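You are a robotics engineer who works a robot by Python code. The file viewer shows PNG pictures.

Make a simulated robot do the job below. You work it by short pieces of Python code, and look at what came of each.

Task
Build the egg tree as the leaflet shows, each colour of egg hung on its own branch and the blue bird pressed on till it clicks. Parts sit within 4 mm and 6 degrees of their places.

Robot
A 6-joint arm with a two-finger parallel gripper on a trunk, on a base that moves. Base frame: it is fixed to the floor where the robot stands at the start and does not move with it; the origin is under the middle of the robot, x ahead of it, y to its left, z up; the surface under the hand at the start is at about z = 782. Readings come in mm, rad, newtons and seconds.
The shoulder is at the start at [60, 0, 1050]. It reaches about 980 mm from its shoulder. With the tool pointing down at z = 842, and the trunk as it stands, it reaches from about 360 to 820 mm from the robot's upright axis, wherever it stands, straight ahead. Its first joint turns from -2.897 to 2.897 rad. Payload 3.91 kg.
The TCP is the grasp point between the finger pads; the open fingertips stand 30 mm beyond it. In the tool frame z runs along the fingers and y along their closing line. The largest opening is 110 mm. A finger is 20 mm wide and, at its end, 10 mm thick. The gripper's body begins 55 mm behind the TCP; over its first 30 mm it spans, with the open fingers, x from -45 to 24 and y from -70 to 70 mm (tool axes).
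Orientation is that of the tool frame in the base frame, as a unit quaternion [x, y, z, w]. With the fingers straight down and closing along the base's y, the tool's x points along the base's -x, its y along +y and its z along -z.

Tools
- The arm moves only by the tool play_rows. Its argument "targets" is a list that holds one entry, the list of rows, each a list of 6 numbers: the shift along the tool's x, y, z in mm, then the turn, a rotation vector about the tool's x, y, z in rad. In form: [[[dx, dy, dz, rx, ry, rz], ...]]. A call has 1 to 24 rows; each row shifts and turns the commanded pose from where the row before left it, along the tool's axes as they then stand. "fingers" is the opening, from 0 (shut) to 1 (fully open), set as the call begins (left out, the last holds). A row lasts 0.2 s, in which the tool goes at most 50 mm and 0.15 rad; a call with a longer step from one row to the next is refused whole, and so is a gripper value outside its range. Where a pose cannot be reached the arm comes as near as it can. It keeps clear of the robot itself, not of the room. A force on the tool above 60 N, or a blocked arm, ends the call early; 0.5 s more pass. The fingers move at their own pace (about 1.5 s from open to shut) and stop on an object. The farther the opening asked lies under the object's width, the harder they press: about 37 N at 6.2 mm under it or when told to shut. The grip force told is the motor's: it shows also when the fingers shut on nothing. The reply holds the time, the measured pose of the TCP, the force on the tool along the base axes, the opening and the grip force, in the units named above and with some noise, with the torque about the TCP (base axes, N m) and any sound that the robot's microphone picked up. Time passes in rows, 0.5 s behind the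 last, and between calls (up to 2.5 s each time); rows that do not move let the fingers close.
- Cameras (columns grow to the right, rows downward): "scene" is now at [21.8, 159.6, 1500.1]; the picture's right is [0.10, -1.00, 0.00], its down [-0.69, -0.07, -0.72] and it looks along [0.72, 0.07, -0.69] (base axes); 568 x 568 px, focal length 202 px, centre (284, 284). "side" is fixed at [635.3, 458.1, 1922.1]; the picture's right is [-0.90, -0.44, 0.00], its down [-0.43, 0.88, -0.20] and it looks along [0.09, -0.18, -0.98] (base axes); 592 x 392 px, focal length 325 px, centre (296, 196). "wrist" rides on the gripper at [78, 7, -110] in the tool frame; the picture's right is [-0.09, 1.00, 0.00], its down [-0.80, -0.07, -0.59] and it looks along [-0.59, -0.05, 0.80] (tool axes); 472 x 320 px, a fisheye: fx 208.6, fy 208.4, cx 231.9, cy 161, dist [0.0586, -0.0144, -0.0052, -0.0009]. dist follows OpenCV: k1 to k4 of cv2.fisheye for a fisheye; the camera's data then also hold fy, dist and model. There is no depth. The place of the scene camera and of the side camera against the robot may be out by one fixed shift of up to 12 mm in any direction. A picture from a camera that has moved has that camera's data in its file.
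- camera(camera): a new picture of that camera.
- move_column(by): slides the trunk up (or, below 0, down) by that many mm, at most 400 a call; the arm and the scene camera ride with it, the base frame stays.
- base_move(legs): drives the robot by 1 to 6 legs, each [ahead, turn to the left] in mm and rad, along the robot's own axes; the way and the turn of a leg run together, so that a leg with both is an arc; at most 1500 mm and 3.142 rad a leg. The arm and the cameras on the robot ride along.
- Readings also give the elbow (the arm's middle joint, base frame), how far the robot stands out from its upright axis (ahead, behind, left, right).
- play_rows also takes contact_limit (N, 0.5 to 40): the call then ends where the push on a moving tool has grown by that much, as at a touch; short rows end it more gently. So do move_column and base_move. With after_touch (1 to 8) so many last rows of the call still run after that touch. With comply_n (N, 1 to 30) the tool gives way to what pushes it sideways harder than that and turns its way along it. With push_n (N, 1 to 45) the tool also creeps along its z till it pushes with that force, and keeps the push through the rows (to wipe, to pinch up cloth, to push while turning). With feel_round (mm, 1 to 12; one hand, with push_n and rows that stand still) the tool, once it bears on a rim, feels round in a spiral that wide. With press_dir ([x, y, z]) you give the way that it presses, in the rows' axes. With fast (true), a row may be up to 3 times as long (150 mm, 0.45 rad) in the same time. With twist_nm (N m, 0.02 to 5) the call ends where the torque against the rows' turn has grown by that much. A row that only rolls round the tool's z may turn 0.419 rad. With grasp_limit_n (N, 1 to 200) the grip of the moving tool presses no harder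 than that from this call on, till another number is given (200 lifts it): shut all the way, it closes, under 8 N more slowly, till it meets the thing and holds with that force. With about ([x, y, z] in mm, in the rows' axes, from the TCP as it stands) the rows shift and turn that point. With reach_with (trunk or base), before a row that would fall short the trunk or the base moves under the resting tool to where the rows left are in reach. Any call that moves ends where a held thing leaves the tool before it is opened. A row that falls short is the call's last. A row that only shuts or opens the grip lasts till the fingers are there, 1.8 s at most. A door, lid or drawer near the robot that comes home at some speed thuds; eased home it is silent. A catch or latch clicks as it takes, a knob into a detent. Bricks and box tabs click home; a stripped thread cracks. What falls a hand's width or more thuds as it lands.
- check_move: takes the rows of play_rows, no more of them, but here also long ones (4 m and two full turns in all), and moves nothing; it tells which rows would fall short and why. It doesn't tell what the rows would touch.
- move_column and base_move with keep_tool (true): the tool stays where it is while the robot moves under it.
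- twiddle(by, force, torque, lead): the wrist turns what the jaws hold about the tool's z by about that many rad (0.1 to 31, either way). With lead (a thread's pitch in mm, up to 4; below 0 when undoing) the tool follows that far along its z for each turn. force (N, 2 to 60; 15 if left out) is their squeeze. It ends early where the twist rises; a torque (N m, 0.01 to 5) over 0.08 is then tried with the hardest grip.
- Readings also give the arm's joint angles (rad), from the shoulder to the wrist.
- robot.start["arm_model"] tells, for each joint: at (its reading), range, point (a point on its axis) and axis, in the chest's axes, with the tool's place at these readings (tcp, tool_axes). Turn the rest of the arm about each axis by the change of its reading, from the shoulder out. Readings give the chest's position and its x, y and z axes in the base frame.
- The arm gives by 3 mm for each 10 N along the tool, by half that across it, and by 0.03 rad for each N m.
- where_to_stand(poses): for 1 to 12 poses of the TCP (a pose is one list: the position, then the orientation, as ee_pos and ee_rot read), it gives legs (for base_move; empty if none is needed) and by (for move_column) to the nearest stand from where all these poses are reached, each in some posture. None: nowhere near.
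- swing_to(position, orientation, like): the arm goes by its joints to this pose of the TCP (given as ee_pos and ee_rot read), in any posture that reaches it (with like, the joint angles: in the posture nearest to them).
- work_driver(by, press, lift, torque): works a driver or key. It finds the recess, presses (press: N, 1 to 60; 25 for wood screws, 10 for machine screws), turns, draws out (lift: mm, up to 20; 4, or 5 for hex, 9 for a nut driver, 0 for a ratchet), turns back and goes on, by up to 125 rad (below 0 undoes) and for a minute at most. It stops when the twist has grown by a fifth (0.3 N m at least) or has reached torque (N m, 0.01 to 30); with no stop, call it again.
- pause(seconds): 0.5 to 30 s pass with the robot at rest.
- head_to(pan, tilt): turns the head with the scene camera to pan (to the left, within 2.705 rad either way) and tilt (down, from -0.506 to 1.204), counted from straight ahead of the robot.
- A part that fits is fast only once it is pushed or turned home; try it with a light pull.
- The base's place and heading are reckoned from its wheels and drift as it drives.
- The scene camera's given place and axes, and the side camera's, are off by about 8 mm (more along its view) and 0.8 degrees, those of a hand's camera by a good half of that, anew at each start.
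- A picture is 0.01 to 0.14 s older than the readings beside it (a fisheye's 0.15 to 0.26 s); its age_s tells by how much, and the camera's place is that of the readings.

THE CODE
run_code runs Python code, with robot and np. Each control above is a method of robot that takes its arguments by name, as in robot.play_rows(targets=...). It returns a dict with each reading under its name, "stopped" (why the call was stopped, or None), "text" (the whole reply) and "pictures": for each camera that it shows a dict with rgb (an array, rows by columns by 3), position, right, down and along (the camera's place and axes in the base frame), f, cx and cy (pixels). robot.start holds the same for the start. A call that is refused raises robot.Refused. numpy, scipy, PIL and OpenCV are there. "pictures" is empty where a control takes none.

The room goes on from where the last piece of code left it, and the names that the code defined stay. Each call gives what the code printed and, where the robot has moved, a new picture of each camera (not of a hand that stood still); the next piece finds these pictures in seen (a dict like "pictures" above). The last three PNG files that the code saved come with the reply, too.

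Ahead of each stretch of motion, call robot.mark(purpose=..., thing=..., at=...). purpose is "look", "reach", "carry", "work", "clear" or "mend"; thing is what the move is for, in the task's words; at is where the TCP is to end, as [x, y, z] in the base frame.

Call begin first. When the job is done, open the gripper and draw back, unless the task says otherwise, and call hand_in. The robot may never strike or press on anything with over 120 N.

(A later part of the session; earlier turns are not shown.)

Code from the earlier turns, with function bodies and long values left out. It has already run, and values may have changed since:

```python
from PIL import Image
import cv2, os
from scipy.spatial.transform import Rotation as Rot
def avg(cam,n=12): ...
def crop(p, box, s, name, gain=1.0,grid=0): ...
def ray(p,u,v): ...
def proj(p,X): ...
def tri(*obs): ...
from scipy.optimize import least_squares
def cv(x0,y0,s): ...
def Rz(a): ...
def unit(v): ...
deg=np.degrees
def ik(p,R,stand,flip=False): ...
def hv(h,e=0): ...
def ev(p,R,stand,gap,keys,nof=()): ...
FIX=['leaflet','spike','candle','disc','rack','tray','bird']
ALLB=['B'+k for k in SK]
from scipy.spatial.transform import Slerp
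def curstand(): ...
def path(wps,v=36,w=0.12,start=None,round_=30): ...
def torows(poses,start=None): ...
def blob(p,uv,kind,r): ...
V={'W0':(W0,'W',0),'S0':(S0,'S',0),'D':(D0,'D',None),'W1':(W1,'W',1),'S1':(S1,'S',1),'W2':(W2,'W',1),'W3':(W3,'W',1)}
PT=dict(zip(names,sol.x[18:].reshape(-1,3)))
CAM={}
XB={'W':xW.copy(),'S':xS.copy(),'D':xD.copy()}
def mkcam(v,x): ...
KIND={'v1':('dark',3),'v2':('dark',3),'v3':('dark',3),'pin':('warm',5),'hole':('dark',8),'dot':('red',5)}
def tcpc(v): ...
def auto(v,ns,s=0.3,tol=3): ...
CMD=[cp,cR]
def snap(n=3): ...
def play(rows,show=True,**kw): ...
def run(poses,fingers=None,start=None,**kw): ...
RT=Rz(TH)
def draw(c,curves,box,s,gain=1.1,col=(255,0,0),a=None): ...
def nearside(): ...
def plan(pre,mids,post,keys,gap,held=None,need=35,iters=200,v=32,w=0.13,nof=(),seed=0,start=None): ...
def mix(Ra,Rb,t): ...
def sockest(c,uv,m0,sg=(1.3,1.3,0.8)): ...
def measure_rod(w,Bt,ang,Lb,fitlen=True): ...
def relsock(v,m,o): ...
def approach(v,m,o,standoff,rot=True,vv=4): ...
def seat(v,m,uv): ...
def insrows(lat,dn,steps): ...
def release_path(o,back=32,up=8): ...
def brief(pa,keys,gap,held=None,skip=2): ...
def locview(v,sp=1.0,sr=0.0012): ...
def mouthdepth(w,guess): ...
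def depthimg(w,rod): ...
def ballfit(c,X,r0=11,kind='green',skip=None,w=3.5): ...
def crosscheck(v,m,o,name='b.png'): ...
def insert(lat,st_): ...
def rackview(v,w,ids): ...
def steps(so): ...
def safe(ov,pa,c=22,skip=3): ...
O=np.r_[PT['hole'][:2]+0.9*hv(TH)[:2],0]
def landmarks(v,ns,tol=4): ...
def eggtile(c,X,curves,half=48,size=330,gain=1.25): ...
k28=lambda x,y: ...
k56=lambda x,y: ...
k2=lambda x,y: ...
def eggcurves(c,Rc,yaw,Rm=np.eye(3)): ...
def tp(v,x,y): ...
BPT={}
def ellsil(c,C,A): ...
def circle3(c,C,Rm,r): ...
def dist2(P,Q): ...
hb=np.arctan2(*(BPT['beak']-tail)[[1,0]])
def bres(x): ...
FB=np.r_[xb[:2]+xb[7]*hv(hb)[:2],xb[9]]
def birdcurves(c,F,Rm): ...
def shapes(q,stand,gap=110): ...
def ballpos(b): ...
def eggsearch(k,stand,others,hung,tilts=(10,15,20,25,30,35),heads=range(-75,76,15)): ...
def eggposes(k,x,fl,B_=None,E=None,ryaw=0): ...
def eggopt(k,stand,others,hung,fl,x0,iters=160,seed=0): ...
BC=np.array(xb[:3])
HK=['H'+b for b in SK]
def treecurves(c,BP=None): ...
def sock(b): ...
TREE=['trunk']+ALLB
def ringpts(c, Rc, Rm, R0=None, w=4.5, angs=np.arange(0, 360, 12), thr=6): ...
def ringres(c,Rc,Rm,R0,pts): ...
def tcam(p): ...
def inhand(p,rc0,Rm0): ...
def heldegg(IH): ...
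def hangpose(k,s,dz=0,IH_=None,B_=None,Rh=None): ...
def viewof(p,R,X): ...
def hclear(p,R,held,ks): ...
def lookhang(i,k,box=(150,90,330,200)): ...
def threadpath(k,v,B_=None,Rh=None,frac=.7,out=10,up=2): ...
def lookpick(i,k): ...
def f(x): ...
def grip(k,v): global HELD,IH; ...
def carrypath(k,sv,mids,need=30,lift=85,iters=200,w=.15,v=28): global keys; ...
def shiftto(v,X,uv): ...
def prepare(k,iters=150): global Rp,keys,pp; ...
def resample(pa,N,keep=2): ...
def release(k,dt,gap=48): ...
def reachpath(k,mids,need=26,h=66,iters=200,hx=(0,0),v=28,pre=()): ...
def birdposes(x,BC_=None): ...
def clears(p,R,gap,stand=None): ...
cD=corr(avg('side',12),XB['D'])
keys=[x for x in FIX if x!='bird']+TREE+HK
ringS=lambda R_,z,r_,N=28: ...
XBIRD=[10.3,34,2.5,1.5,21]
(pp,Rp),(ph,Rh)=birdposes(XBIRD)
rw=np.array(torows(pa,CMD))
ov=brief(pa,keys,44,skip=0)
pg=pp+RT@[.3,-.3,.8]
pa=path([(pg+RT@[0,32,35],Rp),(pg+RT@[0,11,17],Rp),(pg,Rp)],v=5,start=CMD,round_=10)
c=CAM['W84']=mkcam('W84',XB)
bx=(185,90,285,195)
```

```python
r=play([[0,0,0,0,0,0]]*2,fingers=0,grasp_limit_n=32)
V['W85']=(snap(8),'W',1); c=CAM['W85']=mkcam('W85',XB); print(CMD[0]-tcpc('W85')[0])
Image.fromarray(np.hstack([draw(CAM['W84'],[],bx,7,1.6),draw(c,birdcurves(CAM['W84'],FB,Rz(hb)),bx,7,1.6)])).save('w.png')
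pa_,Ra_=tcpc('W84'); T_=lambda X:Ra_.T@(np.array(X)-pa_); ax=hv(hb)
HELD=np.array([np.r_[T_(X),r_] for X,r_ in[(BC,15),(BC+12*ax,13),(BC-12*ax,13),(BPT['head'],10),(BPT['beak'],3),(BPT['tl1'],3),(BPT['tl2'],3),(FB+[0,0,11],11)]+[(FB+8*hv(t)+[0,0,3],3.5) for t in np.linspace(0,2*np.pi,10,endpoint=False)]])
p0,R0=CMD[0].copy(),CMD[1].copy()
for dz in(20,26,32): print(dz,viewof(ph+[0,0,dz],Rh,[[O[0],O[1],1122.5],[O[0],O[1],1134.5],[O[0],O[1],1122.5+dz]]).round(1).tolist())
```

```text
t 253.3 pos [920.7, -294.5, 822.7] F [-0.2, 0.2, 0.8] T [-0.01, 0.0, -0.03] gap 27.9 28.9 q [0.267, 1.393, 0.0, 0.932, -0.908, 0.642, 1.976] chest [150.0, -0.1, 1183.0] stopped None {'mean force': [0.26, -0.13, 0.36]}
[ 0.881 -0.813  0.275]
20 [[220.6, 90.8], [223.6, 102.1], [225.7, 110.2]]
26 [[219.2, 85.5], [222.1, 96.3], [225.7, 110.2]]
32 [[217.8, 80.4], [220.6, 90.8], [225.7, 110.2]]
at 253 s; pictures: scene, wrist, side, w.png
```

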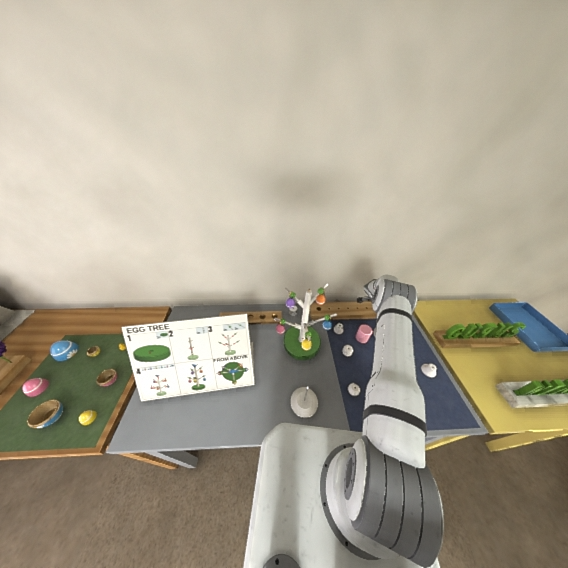

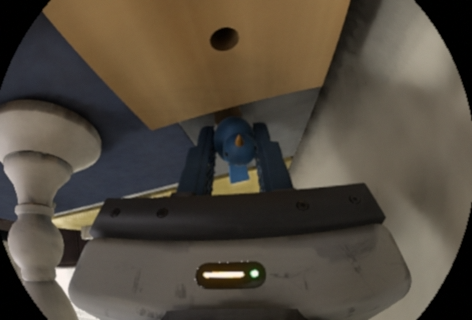

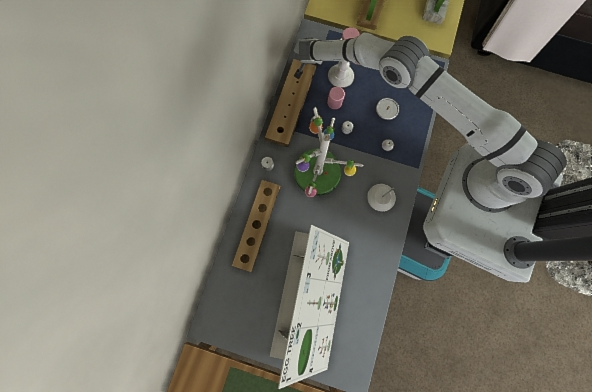

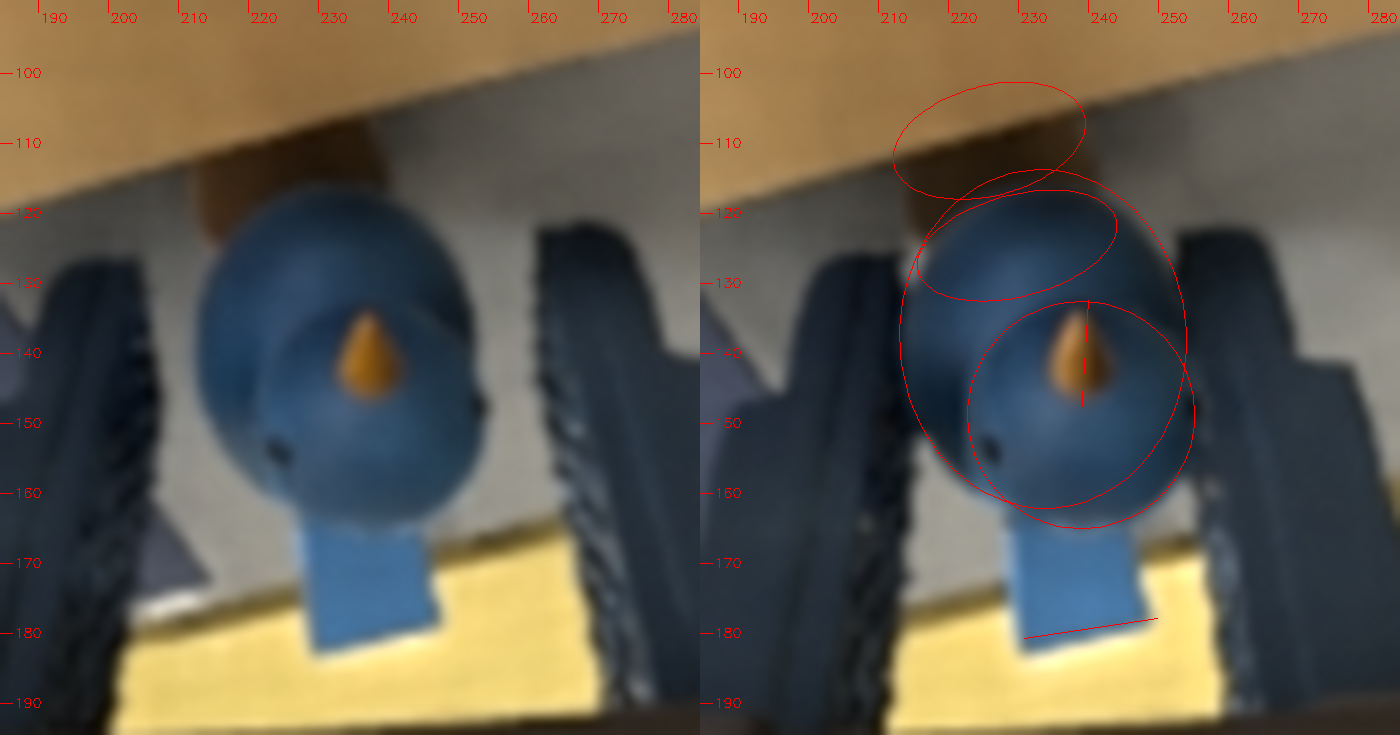

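```python
ex=[(p0+RT@[du,dv,dz],R0) for du,dv,dz in((0,0,3),(0,4,12),(0,14,25),(0,29,37),(0,50,46),(-2,76,54),(-7,102,68))]
keys=[x for x in FIX if x!='bird']+TREE+HK
hov=ph+[0,0,21]
rest=plan([],[((850,-130,1010),mix(R0,Rh,.2)),((770,-20,1185),mix(R0,Rh,.7))],[(hov+[8,-20,22],Rh)],keys,28,held=HELD,need=34,v=38,iters=100,start=ex[-1])
pa=ex+resample(rest[1:],13,1)+[(hov+[1,-3,9],Rh),(hov,Rh)]
ov=brief(pa,keys,28,held=HELD,skip=0)
for x in ov: print(*x)
rw=np.array(torows(pa,CMD)); print(np.linalg.norm(rw[:,:3],axis=1).round(0),np.linalg.norm(rw[:,3:],axis=1).max())
```

```text
plan score 81.3 99
n 22 max dq 0.13 min lim 0.66 clear [(7.1, 'wall/rail'), (7.1, 'wall/rail'), (7.1, 'wall/rail')] held [(10.1, 'rack'), (14.2, 'rack')]
0 [ 922. -296.  826.] [ 0.27  1.39  0.93 -0.91  0.65  1.97] 0.01 0.67 (7.1, 'wall/rail') (24.7, 'rack')
1 [ 921. -292.  835.] [ 0.26  1.37  0.96 -0.91  0.65  1.98] 0.03 0.69 (7.1, 'wall/rail') (25.6, 'rack')
2 [ 920. -282.  848.] [ 0.25  1.33  1.   -0.92  0.65  2.  ] 0.05 0.73 (7.1, 'wall/rail') (27.4, 'rack')
3 [ 918. -267.  860.] [ 0.23  1.29  1.06 -0.93  0.66  2.03] 0.05 0.77 (7.1, 'wall/rail') (21.8, 'rack')
4 [ 915. -246.  869.] [ 0.2   1.25  1.11 -0.94  0.66  2.07] 0.05 0.81 (7.1, 'wall/rail') (10.1, 'rack')
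5 [ 910. -221.  877.] [ 0.16  1.21  1.17 -0.96  0.67  2.13] 0.06 0.85 (9.1, 'wall/rail') (14.2, 'rack')
6 [ 901. -196.  891.] [ 0.13  1.16  1.25 -0.97  0.67  2.18] 0.08 0.82 (14.1, 'wall/rail') (28.2, 'rack')
7 [ 872. -185.  936.] [ 0.12  1.03  1.38 -0.91  0.71  2.13] 0.13 0.87 (39.0, 'wall/rail') (55.1, 'candle')
8 [ 849. -177.  970.] [ 0.11  0.94  1.47 -0.86  0.75  2.08] 0.09 0.92 (47.4, 'candle/fr') (40.7, 'candle')
9 [ 828. -168. 1004.] [ 0.1   0.85  1.54 -0.81  0.8   2.04] 0.09 0.96 (56.4, 'candle/fr') (40.1, 'candle')
10 [ 812. -152. 1038.] [ 0.08  0.76  1.6  -0.77  0.83  2.02] 0.09 0.97 (49.5, 'Bur/cam') (48.2, 'candle')
11 [ 802. -129. 1071.] [ 0.04  0.68  1.64 -0.74  0.86  2.03] 0.08 0.92 (35.9, 'Bur/cam') (80.6, 'candle')
12 [ 795. -105. 1104.] [ 0.    0.6   1.68 -0.72  0.89  2.05] 0.08 0.89 (33.1, 'Bur/cam') (119.3, 'candle')
13 [ 787.  -80. 1137.] [-0.04  0.53  1.7  -0.69  0.92  2.06] 0.07 0.87 (59.8, 'Bur/cam') (105.8, 'Bur')
14 [ 777.  -53. 1166.] [-0.09  0.47  1.72 -0.68  0.96  2.08] 0.06 0.85 (90.9, 'trunk/cam') (92.1, 'Bur')
15 [ 763.  -21. 1183.] [-0.16  0.42  1.75 -0.68  0.99  2.12] 0.07 0.81 (86.2, 'Bur/fr') (72.2, 'Bur')
16 [ 744.   15. 1192.] [-0.24  0.38  1.79 -0.69  1.01  2.17] 0.08 0.77 (67.4, 'Bur/fl') (50.0, 'Bur')
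17 [ 726.   52. 1198.] [-0.32  0.35  1.83 -0.7   1.05  2.21] 0.09 0.74 (62.9, 'Bur/fl') (48.3, 'Bur')
18 [ 707.   89. 1205.] [-0.41  0.32  1.85 -0.7   1.09  2.25] 0.09 0.72 (51.6, 'trunk/fr') (38.8, 'trunk')
19 [ 696.  110. 1209.] [-0.46  0.31  1.85 -0.7   1.11  2.28] 0.05 0.71 (44.9, 'trunk/fr') (30.5, 'trunk')
20 [ 689.  127. 1196.] [-0.5   0.33  1.86 -0.7   1.11  2.32] 0.05 0.68 (29.4, 'trunk/fr') (15.5, 'trunk')
21 [ 688.  130. 1187.] [-0.51  0.34  1.87 -0.71  1.1   2.34] 0.02 0.66 (20.9, 'trunk/fr') (6.8, 'trunk')
[ 3. 10. 16. 19. 23. 27. 30. 54. 42. 41. 40. 41. 42. 42. 40. 39. 41. 42.
 42. 24. 23. 10.] 0.05453795674240358
at 253 s; pictures: none, as the robot has not moved
```

```python
q_=[ex[-1]]+rest; Ps=np.array([p for p,R in q_]); sl_=np.r_[0,np.cumsum(np.linalg.norm(np.diff(Ps,axis=0),axis=1))]
wt=np.r_[.85,np.ones(11),.8]; ss=np.cumsum(wt)/wt.sum()*sl_[-1]; S_=Slerp(sl_,Rot.from_matrix([R for p,R in q_]))
pa=ex+[(np.array([np.interp(t,sl_,Ps[:,j]) for j in range(3)]),S_(min(t,sl_[-1])).as_matrix()) for t in ss]+[(hov+[1,-3,9],Rh),(hov,Rh)]
ov=brief(pa,keys,28,held=HELD,skip=0); rw=np.array(torows(pa,CMD)); print(np.linalg.norm(rw[:,:3],axis=1).round(0),[x[5][0] for x in ov],[x[6][0] for x in ov])
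assert min(x[5][0] for x in ov[7:-2])>24
robot.mark(purpose='carry',thing='blue bird',at=[float(x) for x in ph.round(0)])
r=run(pa+[pa[-1]]*2,start=CMD)
V['W86']=(snap(10),'W',1); landmarks('W86',['gob','v1','v2','v3','h1','h3','tbase','dot']); locview('W86',1,.003); c=CAM['W86']; print(CMD[0]-tcpc('W86')[0])
crop(c,(185,60,275,195),9,'w.png',1.25,grid=10)
crop(c,(200,72,252,124),22,'w2.png',1.4,grid=5)
Image.fromarray(np.hstack([crop(avg('scene',10),(285,262,330,307),15,None),crop(avg('side',10),(305,110,350,155),15,None,1.2)])).save('sd.png')
```

```text
n 22 max dq 0.1 min lim 0.66 clear [(7.1, 'wall/rail'), (7.1, 'wall/rail'), (7.1, 'wall/rail')] held [(10.1, 'rack'), (14.2, 'rack')]
[ 3. 10. 16. 19. 23. 27. 30. 36. 42. 42. 42. 42. 42. 42. 42. 42. 42. 42.
 42. 34. 23. 10.] [7.1, 7.1, 7.1, 7.1, 7.1, 9.1, 14.1, 30.6, 50.1, 48.6, 60.7, 38.3, 31.9, 48.0, 82.9, 90.0, 71.2, 61.7, 56.2, 44.9, 29.4, 20.9] [24.7, 25.6, 27.4, 21.8, 10.1, 14.2, 28.2, 57.1, 43.7, 42.0, 40.2, 67.3, 105.2, 112.6, 96.0, 79.9, 54.2, 46.5, 44.4, 30.5, 15.5, 6.8]
t 258.4 pos [688.6, 127.4, 1187.8] F [-0.1, 0.2, -0.1] T [-0.01, -0.01, 0.01] gap 27.9 28.8 q [-0.499, 0.342, 0.0, 1.869, -0.705, 1.093, 2.334] chest [149.8, -0.0, 1183.1] stopped None {'mean force': [-0.19, 0.2, -0.51]}
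W86 v1 [113.7  66.1] [0.49 0.6 ] 
W86 v2 [179.1  53.4] [-0.02  0.9 ] 
W86 v3 [227.   41.4] [0.07 0.67] 
W86 h1 [273.2  23.8] [-0.15  0.6 ] 
W86 h3 [269.   54.1] [-0.24  0.44] 
W86 corr [ 0.066 -0.098 -0.804] [ 1.978 -0.671  0.942] cost 1.7
[-1.392  1.841 -0.638]
at 258 s; pictures: scene, wrist, side, w.png, w2.png, sd.png
```

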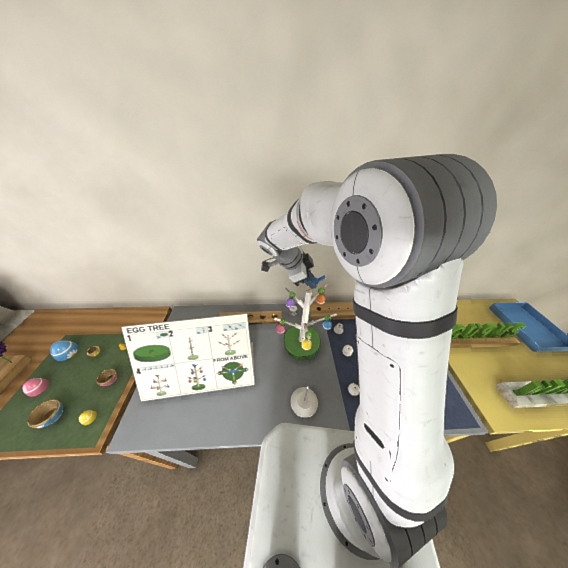

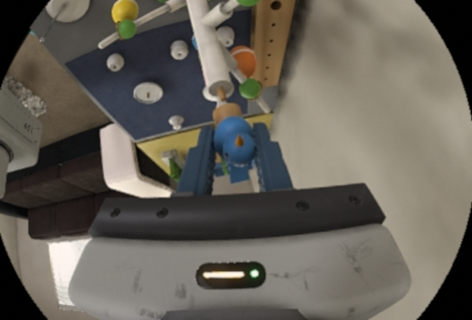

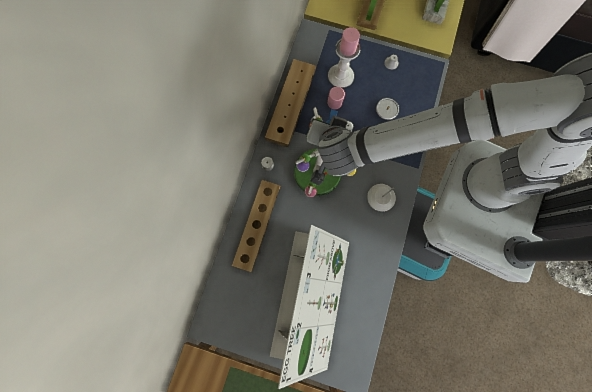

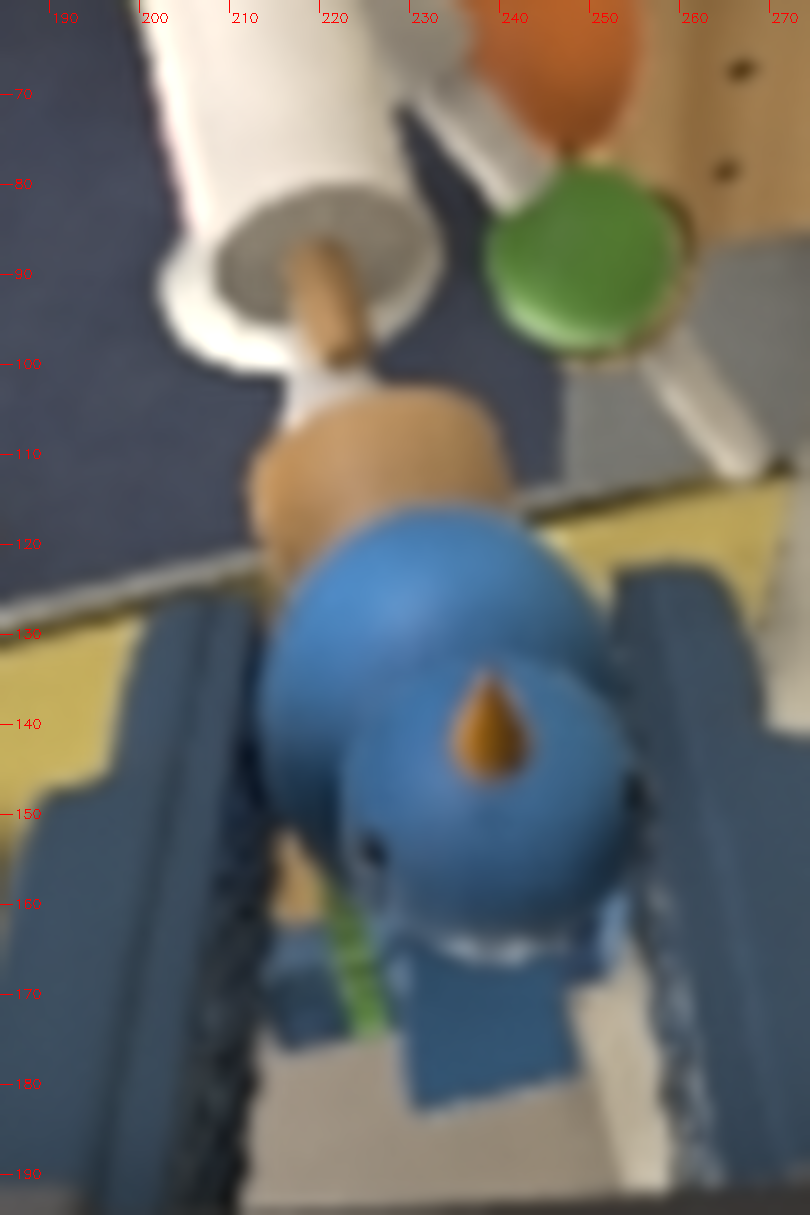

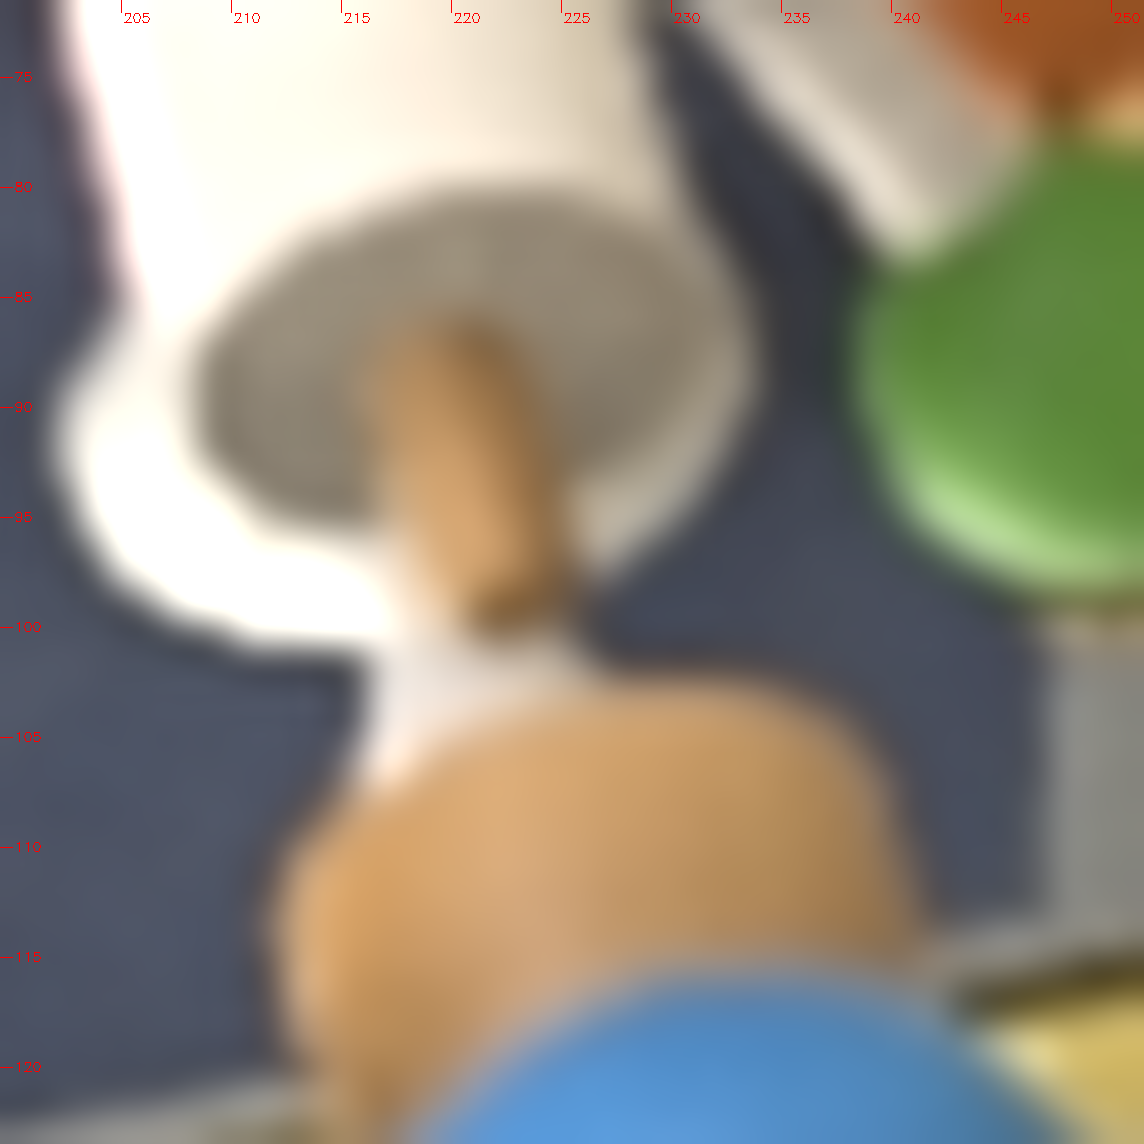

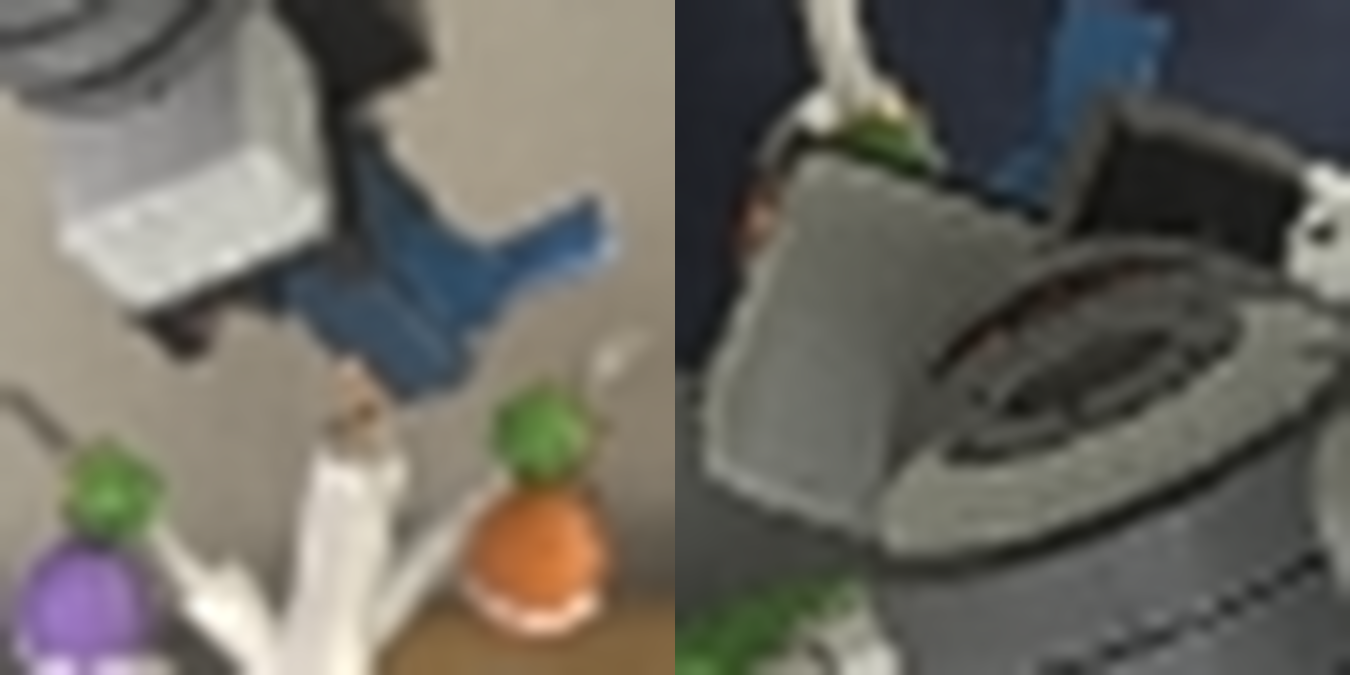

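```python
f4=cv(200,72,22)
# foot outline (bottom rim, near side) and sides
rim=[f4(*x) for x in((285,880),(330,825),(390,790),(470,735),(540,702),(610,682),(700,675),(780,688),(850,735),(882,785))]
sides=[f4(*x) for x in((278,960),(297,1060),(905,850),(928,930))]
top=[f4(*x) for x in((195,385),(235,305),(330,232),(430,195),(530,185),(620,202),(690,255),(215,470),(290,520),(360,532),(600,478),(680,405))]
# hand on the table: use rack holes
h5=PT['h1']+2*(PT['h3']-PT['h1']); h4=(h5+PT['h3'])/2; PT['h4'],PT['h5']=h4,h5
for v,ns in(('W83',['h4','h5']),('W84',['h5']),('W85',['h5'])):
    for n_ in ns: KIND[n_]=('dark',7.5*208/np.linalg.norm(PT[n_]-CAM[v]['position'])); auto(v,[n_],s=1.,tol=12)
    locview(v,.8,.003)
pa_,Ra_=tcpc('W85'); up_t=Ra_.T@[0,0,1]; tc=tcam(V['W86'][0])
def circfit(c,pts,X0,n_,r0=None):
    e1=unit(np.cross(n_,[.3,1,.1])); e2=np.cross(n_,e1); Q=[]
    for u_ in pts: o_,d_=ray(c,*u_); Q.append(o_+d_*((X0-o_)@n_)/(d_@n_))
    Q=(np.array(Q)-X0)@np.c_[e1,e2]; s=least_squares(lambda x:np.r_[np.hypot(*(Q-x[:2]).T)-x[2],0 if r0 is None else 10*(x[2]-r0)],[0,0,10]); return X0+s.x[0]*e1+s.x[1]*e2,s.x[2],s.fun.std()
for r0 in(None,11):
    Ft,rf,e_=circfit(tc,rim,Ra_.T@(np.r_[FB[:2],779.1]-pa_),up_t,r0); print('foot tool',Ft,rf,e_,'base',pa_+Ra_@Ft,'model',FB)
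print('pin top',tri((CAM['W78'],179.3,28),(CAM['W86'],222.3,99.3)))
Xt,rt_,e_=circfit(CAM['W86'],top,np.array([O[0],O[1],1122.3]),np.array([0,0,1.])); print('top',Xt,rt_,e_)
f5=cv(140,0,11); top78=[f5(*x) for x in((255,5),(160,130),(110,330),(135,480),(230,640),(380,740),(520,780),(650,772),(1000,500),(1045,330),(1000,100))]
for z in(1120,1122.3,1124): print(z,circfit(CAM['W78'],top78,np.array([O[0],O[1],z]),np.array([0,0,1.])))
print(tri((CAM['W78'],*proj(CAM['W78'],circfit(CAM['W78'],top78,np.array([O[0],O[1],1122.3]),np.array([0,0,1.]))[0])),(CAM['W86'],*proj(CAM['W86'],Xt))))
for nm,c2 in(('D60',CAM['D60']),('D73',CAM['D73']),('D77',CAM['D77']),('D78',CAM['D78']),('now',cD)): print(nm,np.round(blob(c2,proj(c2,[O[0],O[1],1129]),'warm',3.2),2))
```

```text
W83 h4 [215.2   6.1] [1.06 1.97] 
W83 h5 [228.7  70.2] [0.48 1.38] 
W83 corr [-0.311 -0.526 -0.435] [ 1.214 -0.382 -0.307] cost 0.7
W84 h5 [224.7  36.1] [-1.7   2.48] 
W84 corr [ 0.449 -0.563 -0.349] [0.68  0.374 0.276] cost 0.6
W85 h5 [225.5  36. ] [-2.32  2.66] 
W85 corr [ 0.61  -0.604 -0.369] [0.725 0.511 0.366] cost 0.8
foot tool [15.724 -4.04  41.894] 10.83565374174297 0.3579173972704441 base [ 926.527 -304.174  779.1  ] model [ 925.686 -304.39   778.658]
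foot tool [15.555 -4.06  42.003] 10.997888300311471 0.36174809353054 base [ 926.523 -304.376  779.1  ] model [ 925.686 -304.39   778.658]
pin top (array([ 692.964,  122.113, 1135.003]), [0.2, 0.2])
top [ 694.013  121.081 1122.3  ] 9.77869234268319 0.10263629099305828
1120 (array([ 692.372,  121.766, 1120.   ]), np.float64(10.396321678121597), np.float64(0.06322026761159243))
1122.3 (array([ 692.729,  121.929, 1122.3  ]), np.float64(9.951345594257582), np.float64(0.06051435792070981))
1124 (array([ 692.992,  122.049, 1124.   ]), np.float64(9.62245022065737), np.float64(0.05851433771441147))
(array([ 693.322,  122.172, 1123.454]), [0.4, 0.4])
D60 [326.44 136.69]
D73 [326.48 136.86]
D77 [326.27 136.96]
D78 [326.33 137.14]
now [326.26 137.01]
at 258 s; pictures: none, as the robot has not moved
```

```python
PIN=np.array([693.1,122.1,1135.0]); TOPZ=1123.4
def footstate(v):
    pa_,Ra_=tcpc(v); F_=pa_+Ra_@Ft; u_=Ra_@up_t; a_=Ra_@ax_t
    print(v,'foot-pin',(F_-PIN).round(2),'table frame',((F_-PIN)@RT).round(2),'tilt',deg(u_[:2]).round(2),'heading',deg(np.arctan2(a_[1],a_[0])).round(1)); return F_
ax_t=tcpc('W85')[1].T@hv(hb)
F_=footstate('W86'); d_=PIN+[0,0,2.3]-F_; assert np.linalg.norm(d_[:2])<5
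pa=path([(CMD[0]+d_*[.9,.9,1],CMD[1])],v=3,start=CMD)
r=run(pa+[pa[-1]]*2,start=CMD,contact_limit=2.5)
def lookpin(i):
    v='W%d'%i; V[v]=(snap(10),'W',1); landmarks(v,['gob','v1','v2','v3','h1','h3','tbase','dot']); locview(v,1,.003); c=CAM[v]; F_=footstate(v); t=np.linspace(0,2*np.pi,50)[:,None]; ring_=np.cos(t)*[1,0,0]+np.sin(t)*[0,1,0]
    bx=(198,75,258,135); a=draw(c,[proj(c,[693.3,122.2,TOPZ]+9.75*ring_),proj(c,PIN+2.2*ring_)],bx,11,1.3); a=draw(c,[proj(c,F_+11*ring_)],bx,11,col=(0,255,255),a=a)
    Image.fromarray(np.hstack([draw(c,[],bx,11,1.3),a])).save('w.png'); return F_
F_=lookpin(87)
```

```text
W86 foot-pin [ 1.7  -3.56  9.4 ] table frame [ 1.21 -3.75  9.4 ] tilt [ 0.03 -0.06] heading 97.6
t 259.7 pos [684.3, 132.1, 1181.3] F [0.0, 0.1, -0.4] T [0.01, -0.02, 0.02] gap 27.9 29.0 q [-0.511, 0.349, 0.0, 1.881, -0.709, 1.084, 2.356] chest [149.8, -0.1, 1183.1] stopped None {'mean force': [-0.07, -0.33, 0.25]}
W87 v1 [115.6  69. ] [0.09 0.83] 
W87 v2 [181.2  56.4] [-0.07  0.79] 
W87 v3 [229.2  44.6] [-0.28  0.34] 
W87 h1 [275.2  27. ] [-0.38  0.38] 
W87 h3 [270.7  57. ] [-0.95  0.39] 
W87 tbase [277.4   7.3] [-0.01  0.65] 
W87 corr [-0.092 -0.217 -0.7  ] [1.513 0.551 1.713] cost 4.7
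W87 foot-pin [-2.33  0.97  2.64] table frame [-2.18  1.28  2.64] tilt [-0.03 -0.06] heading 97.7
at 260 s; pictures: scene, wrist, side, w.png
```

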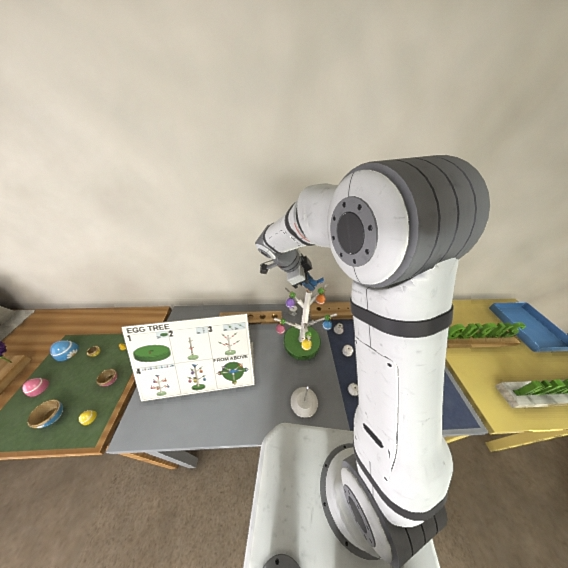

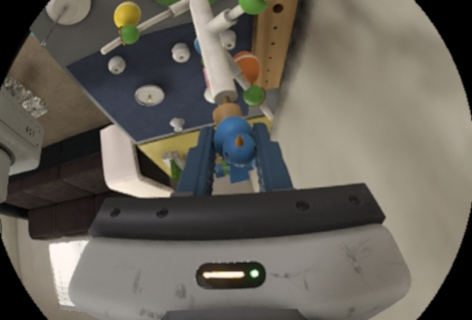

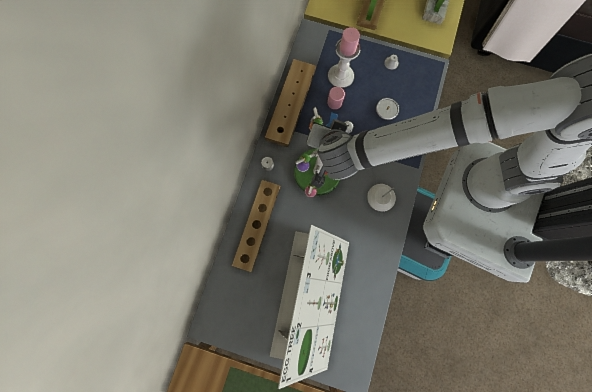

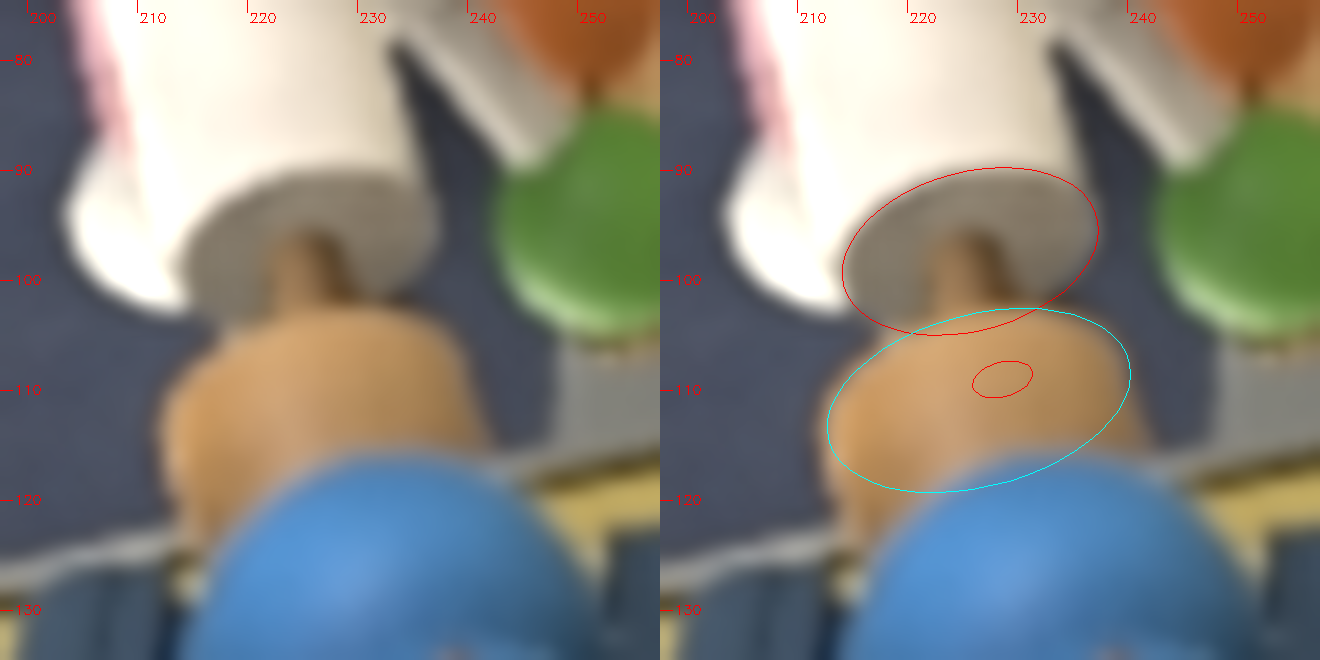

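```python
d_=np.array([1.9,-.9,-1.5])
pa=[(CMD[0]+d_*.6,CMD[1].copy()),(CMD[0]+d_,CMD[1].copy())]
r=run(pa+[pa[-1]]*2,start=CMD,contact_limit=2.5)
F_=lookpin(88)
```

```text
t 260.7 pos [685.7, 131.9, 1178.4] F [0.8, -1.0, -0.5] T [-0.03, 0.0, 0.01] gap 27.9 29.4 q [-0.508, 0.353, 0.0, 1.881, -0.71, 1.08, 2.356] chest [149.8, -0.0, 1183.1] stopped None {'mean force': [-0.31, -0.35, -0.29]}
W88 v1 [114.8  69.5] [0.1  0.59] 
W88 v2 [180.6  56.8] [-0.37  0.59] 
W88 v3 [228.8  45. ] [-0.05  0.25] 
W88 h1 [275.1  27.2] [-0.38  0.28] 
W88 h3 [270.6  57.4] [-0.77  0.18] 
W88 tbase [277.3   7.5] [0.05 0.46] 
W88 corr [-0.065 -0.21  -0.483] [0.955 0.596 1.279] cost 3.7
W88 foot-pin [-0.73 -0.07  0.24] table frame [-0.74  0.03  0.24] tilt [-0.01 -0.01] heading 97.7
at 261 s; pictures: scene, wrist, side, w.png
```

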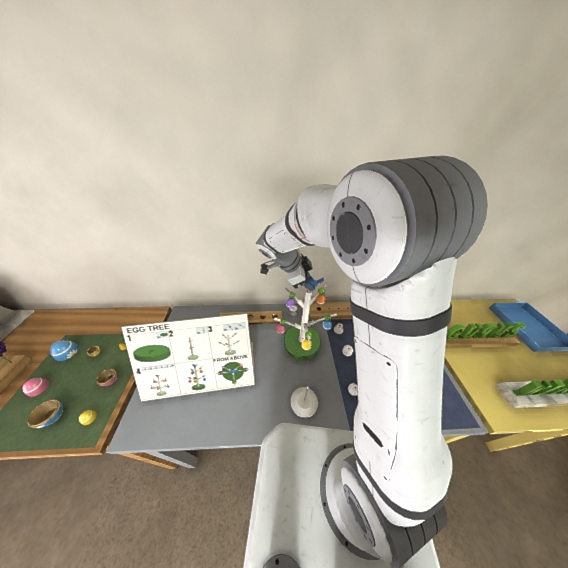

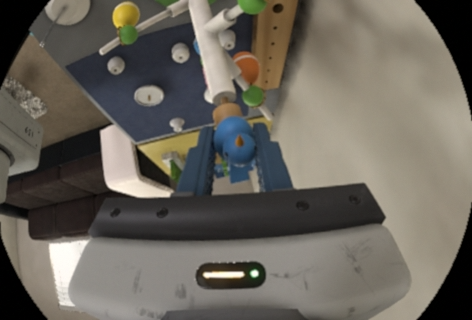

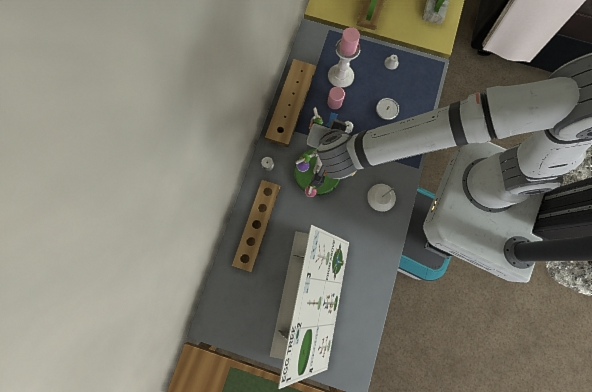

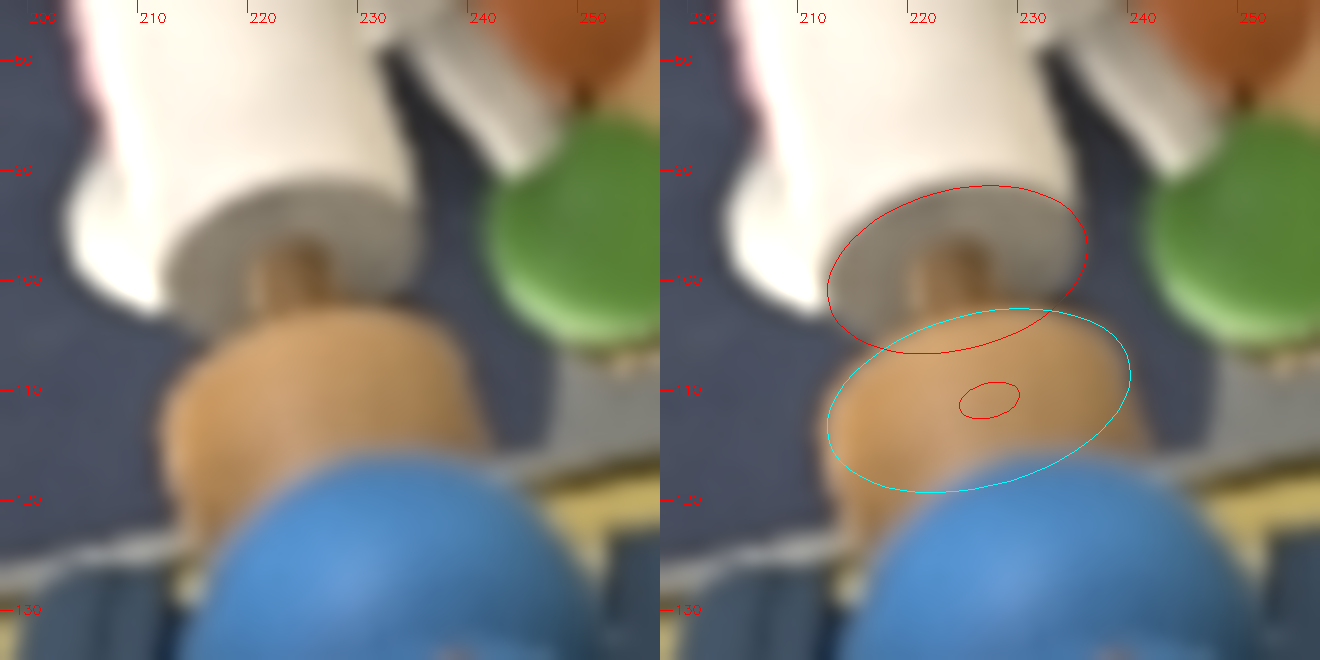

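```python
pa=[(CMD[0]+np.array([.3*min(i,2)/2,0,-1.5*i]),CMD[1].copy()) for i in range(1,10)]
r=run(pa+[pa[-1]]*2,start=CMD,contact_limit=4); print(r['text'])
F_=lookpin(89)
```

```text
t 263.2 pos [687.1, 132.1, 1167.0] F [-0.1, -0.2, 1.6] T [0.02, -0.07, 0.04] gap 27.9 29.0 q [-0.508, 0.37, 0.0, 1.892, -0.723, 1.058, 2.381] chest [149.7, -0.0, 1183.0] stopped stopped in row 10: the force on the tool changed by as much as was asked; the commanded pose now lies on the row's line, as far along as the tool got {'heard': 'snap', 'stopped in row 10': "the force on the tool changed by as much as was asked; the commanded pose now lies on the row's line, as far along as the tool got"}
t: 263.2
ee_pos: [687.1, 132.1, 1167.0]
ee_rot: [0.631, 0.714, -0.12, 0.278]
wrist_force: [-0.1, -0.2, 1.6]
ft_torque: [0.02, -0.07, 0.04]
finger_gap: 27.9
finger_force: 29.0
joint angles: [-0.508, 0.37, 0.0, 1.892, -0.723, 1.058, 2.381]
elbow: [367.8, 89.9, 1544.0]
joints allow a turn about the tool's z of: [0.524, -5.236]
trunk travel left (down, up): [-608.0, 2.0]
robot x, y, heading: [145.2, -0.4, 0.0]
stands out: [580.0, 260.0, 304.0, 263.0]
chest position: [149.7, -0.0, 1183.0]
chest axes: [[1.0, 0.0001, 0.0], [-0.0001, 1.0, 0.0], [0.0, 0.0, 1.0]]
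head pan, tilt: [0.098, 0.761]
heard: snap
stopped in row 10: the force on the tool changed by as much as was asked; the commanded pose now lies on the row's line, as far along as the tool got
W89 v1 [113.8  73.1] [0.16 0.85] 
W89 v2 [180.4  60.1] [-0.43  0.99] 
W89 v3 [229.3  48. ] [0.01 0.29] 
W89 h1 [276.1  29.9] [-0.25  0.54] 
W89 h3 [271.4  60.1] [-0.34  0.37] 
W89 tbase [278.5  10. ] [0.29 0.8 ] 
W89 corr [-0.11  -0.615 -0.21 ] [1.663 0.046 1.132] cost 4.7
W89 foot-pin [  0.07   0.43 -11.98] table frame [  0.12   0.42 -11.98] tilt [-0.1  -0.03] heading 97.7
at 263 s; pictures: scene, wrist, side, w.png
```

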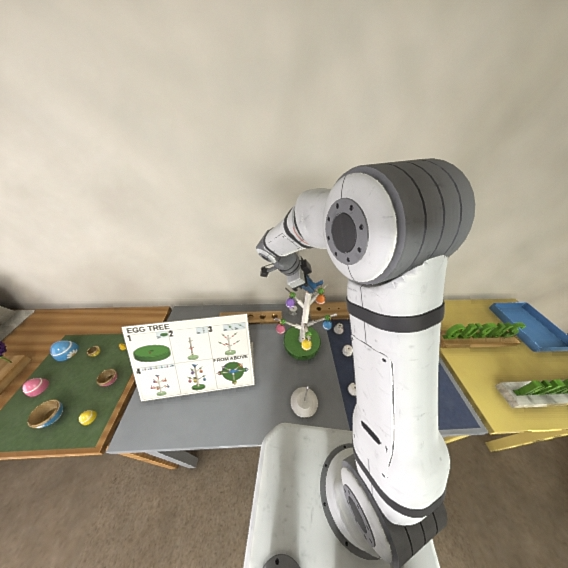

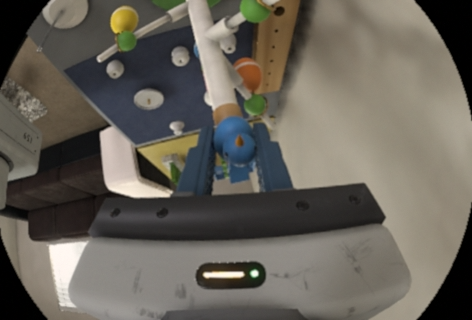

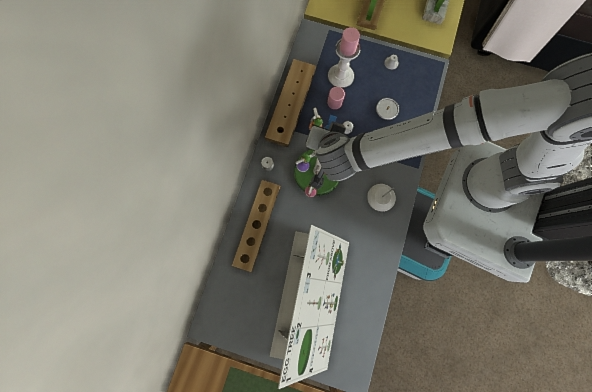

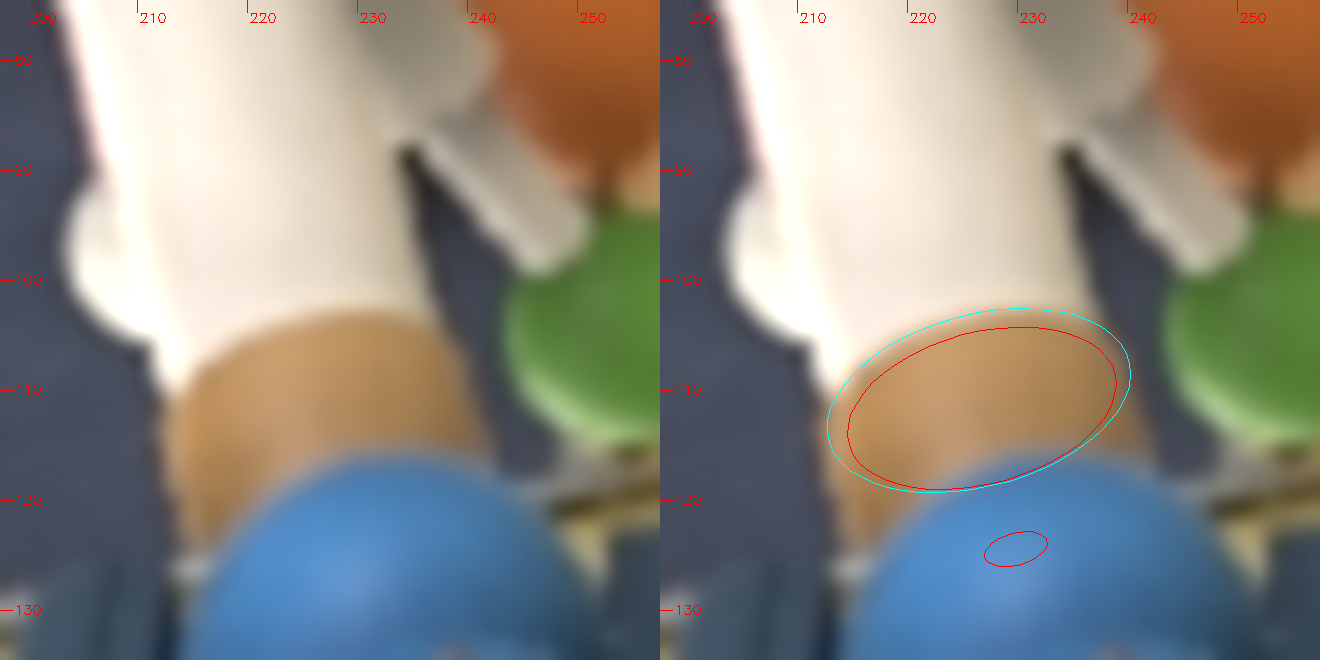

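```python
seat_=CMD[0].copy()
robot.mark(purpose='work',thing='blue bird',at=[float(x) for x in seat_.round(0)])
pa=[(CMD[0]+np.array([0,0,z]),CMD[1].copy()) for z in(.8,1.6,2.3)]
r=run(pa+[pa[-1]]*4,start=CMD); print(r.get('heard'),r.get('mean force'))
F_=lookpin(90)
def shift(a,b,box):
    A=a['f64'].mean(2).astype(np.float32); B=b['f64'].mean(2).astype(np.float32); M=np.eye(2,3,dtype=np.float32)
    return cv2.findTransformECC(A[box[1]:box[3],box[0]:box[2]],B[box[1]:box[3],box[0]:box[2]],M,cv2.MOTION_TRANSLATION)[1][:,2].round(2)
for nm,box in(('ur ball',(243,92,268,116)),('ur socket',(214,55,246,92)),('front ball',(114,30,140,54)),('bird',(222,128,250,160)),('vase',(104,62,126,84)),('plate',(130,86,168,112))): print(nm,shift(V['W89'][0],V['W90'][0],box))
```

```text
t 264.7 pos [686.5, 131.8, 1170.1] F [0.6, -0.6, -1.3] T [0.06, -0.11, 0.02] gap 27.9 29.0 q [-0.508, 0.367, 0.0, 1.892, -0.719, 1.061, 2.377] chest [150.0, -0.0, 1183.0] stopped None {'mean force': [0.14, 0.04, -2.75]}
None [0.14, 0.04, -2.75]
W90 v1 [114.   72.5] [0.12 0.89] 
W90 v2 [180.5  59.6] [-0.1   0.72] 
W90 v3 [229.2  47.6] [-0.05  0.32] 
W90 h1 [275.9  29.5] [-0.68  0.71] 
W90 h3 [271.3  59.7] [-0.48  0.33] 
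W90 tbase [278.3   9.6] [0.22 0.93] 
W90 corr [-0.16  -0.334 -0.725] [1.696 0.568 1.048] cost 5.1
W90 foot-pin [-0.15  0.56 -9.45] table frame [-0.07  0.57 -9.45] tilt [-0.08 -0.09] heading 97.7
ur ball [0.12 0.05]
ur socket [0.13 0.06]
front ball [ 0.07 -0.01]
bird [-0.11  0.02]
vase [ 0.12 -0.39]
plate [-0.06 -0.44]
at 265 s; pictures: scene, wrist, side, w.png
```

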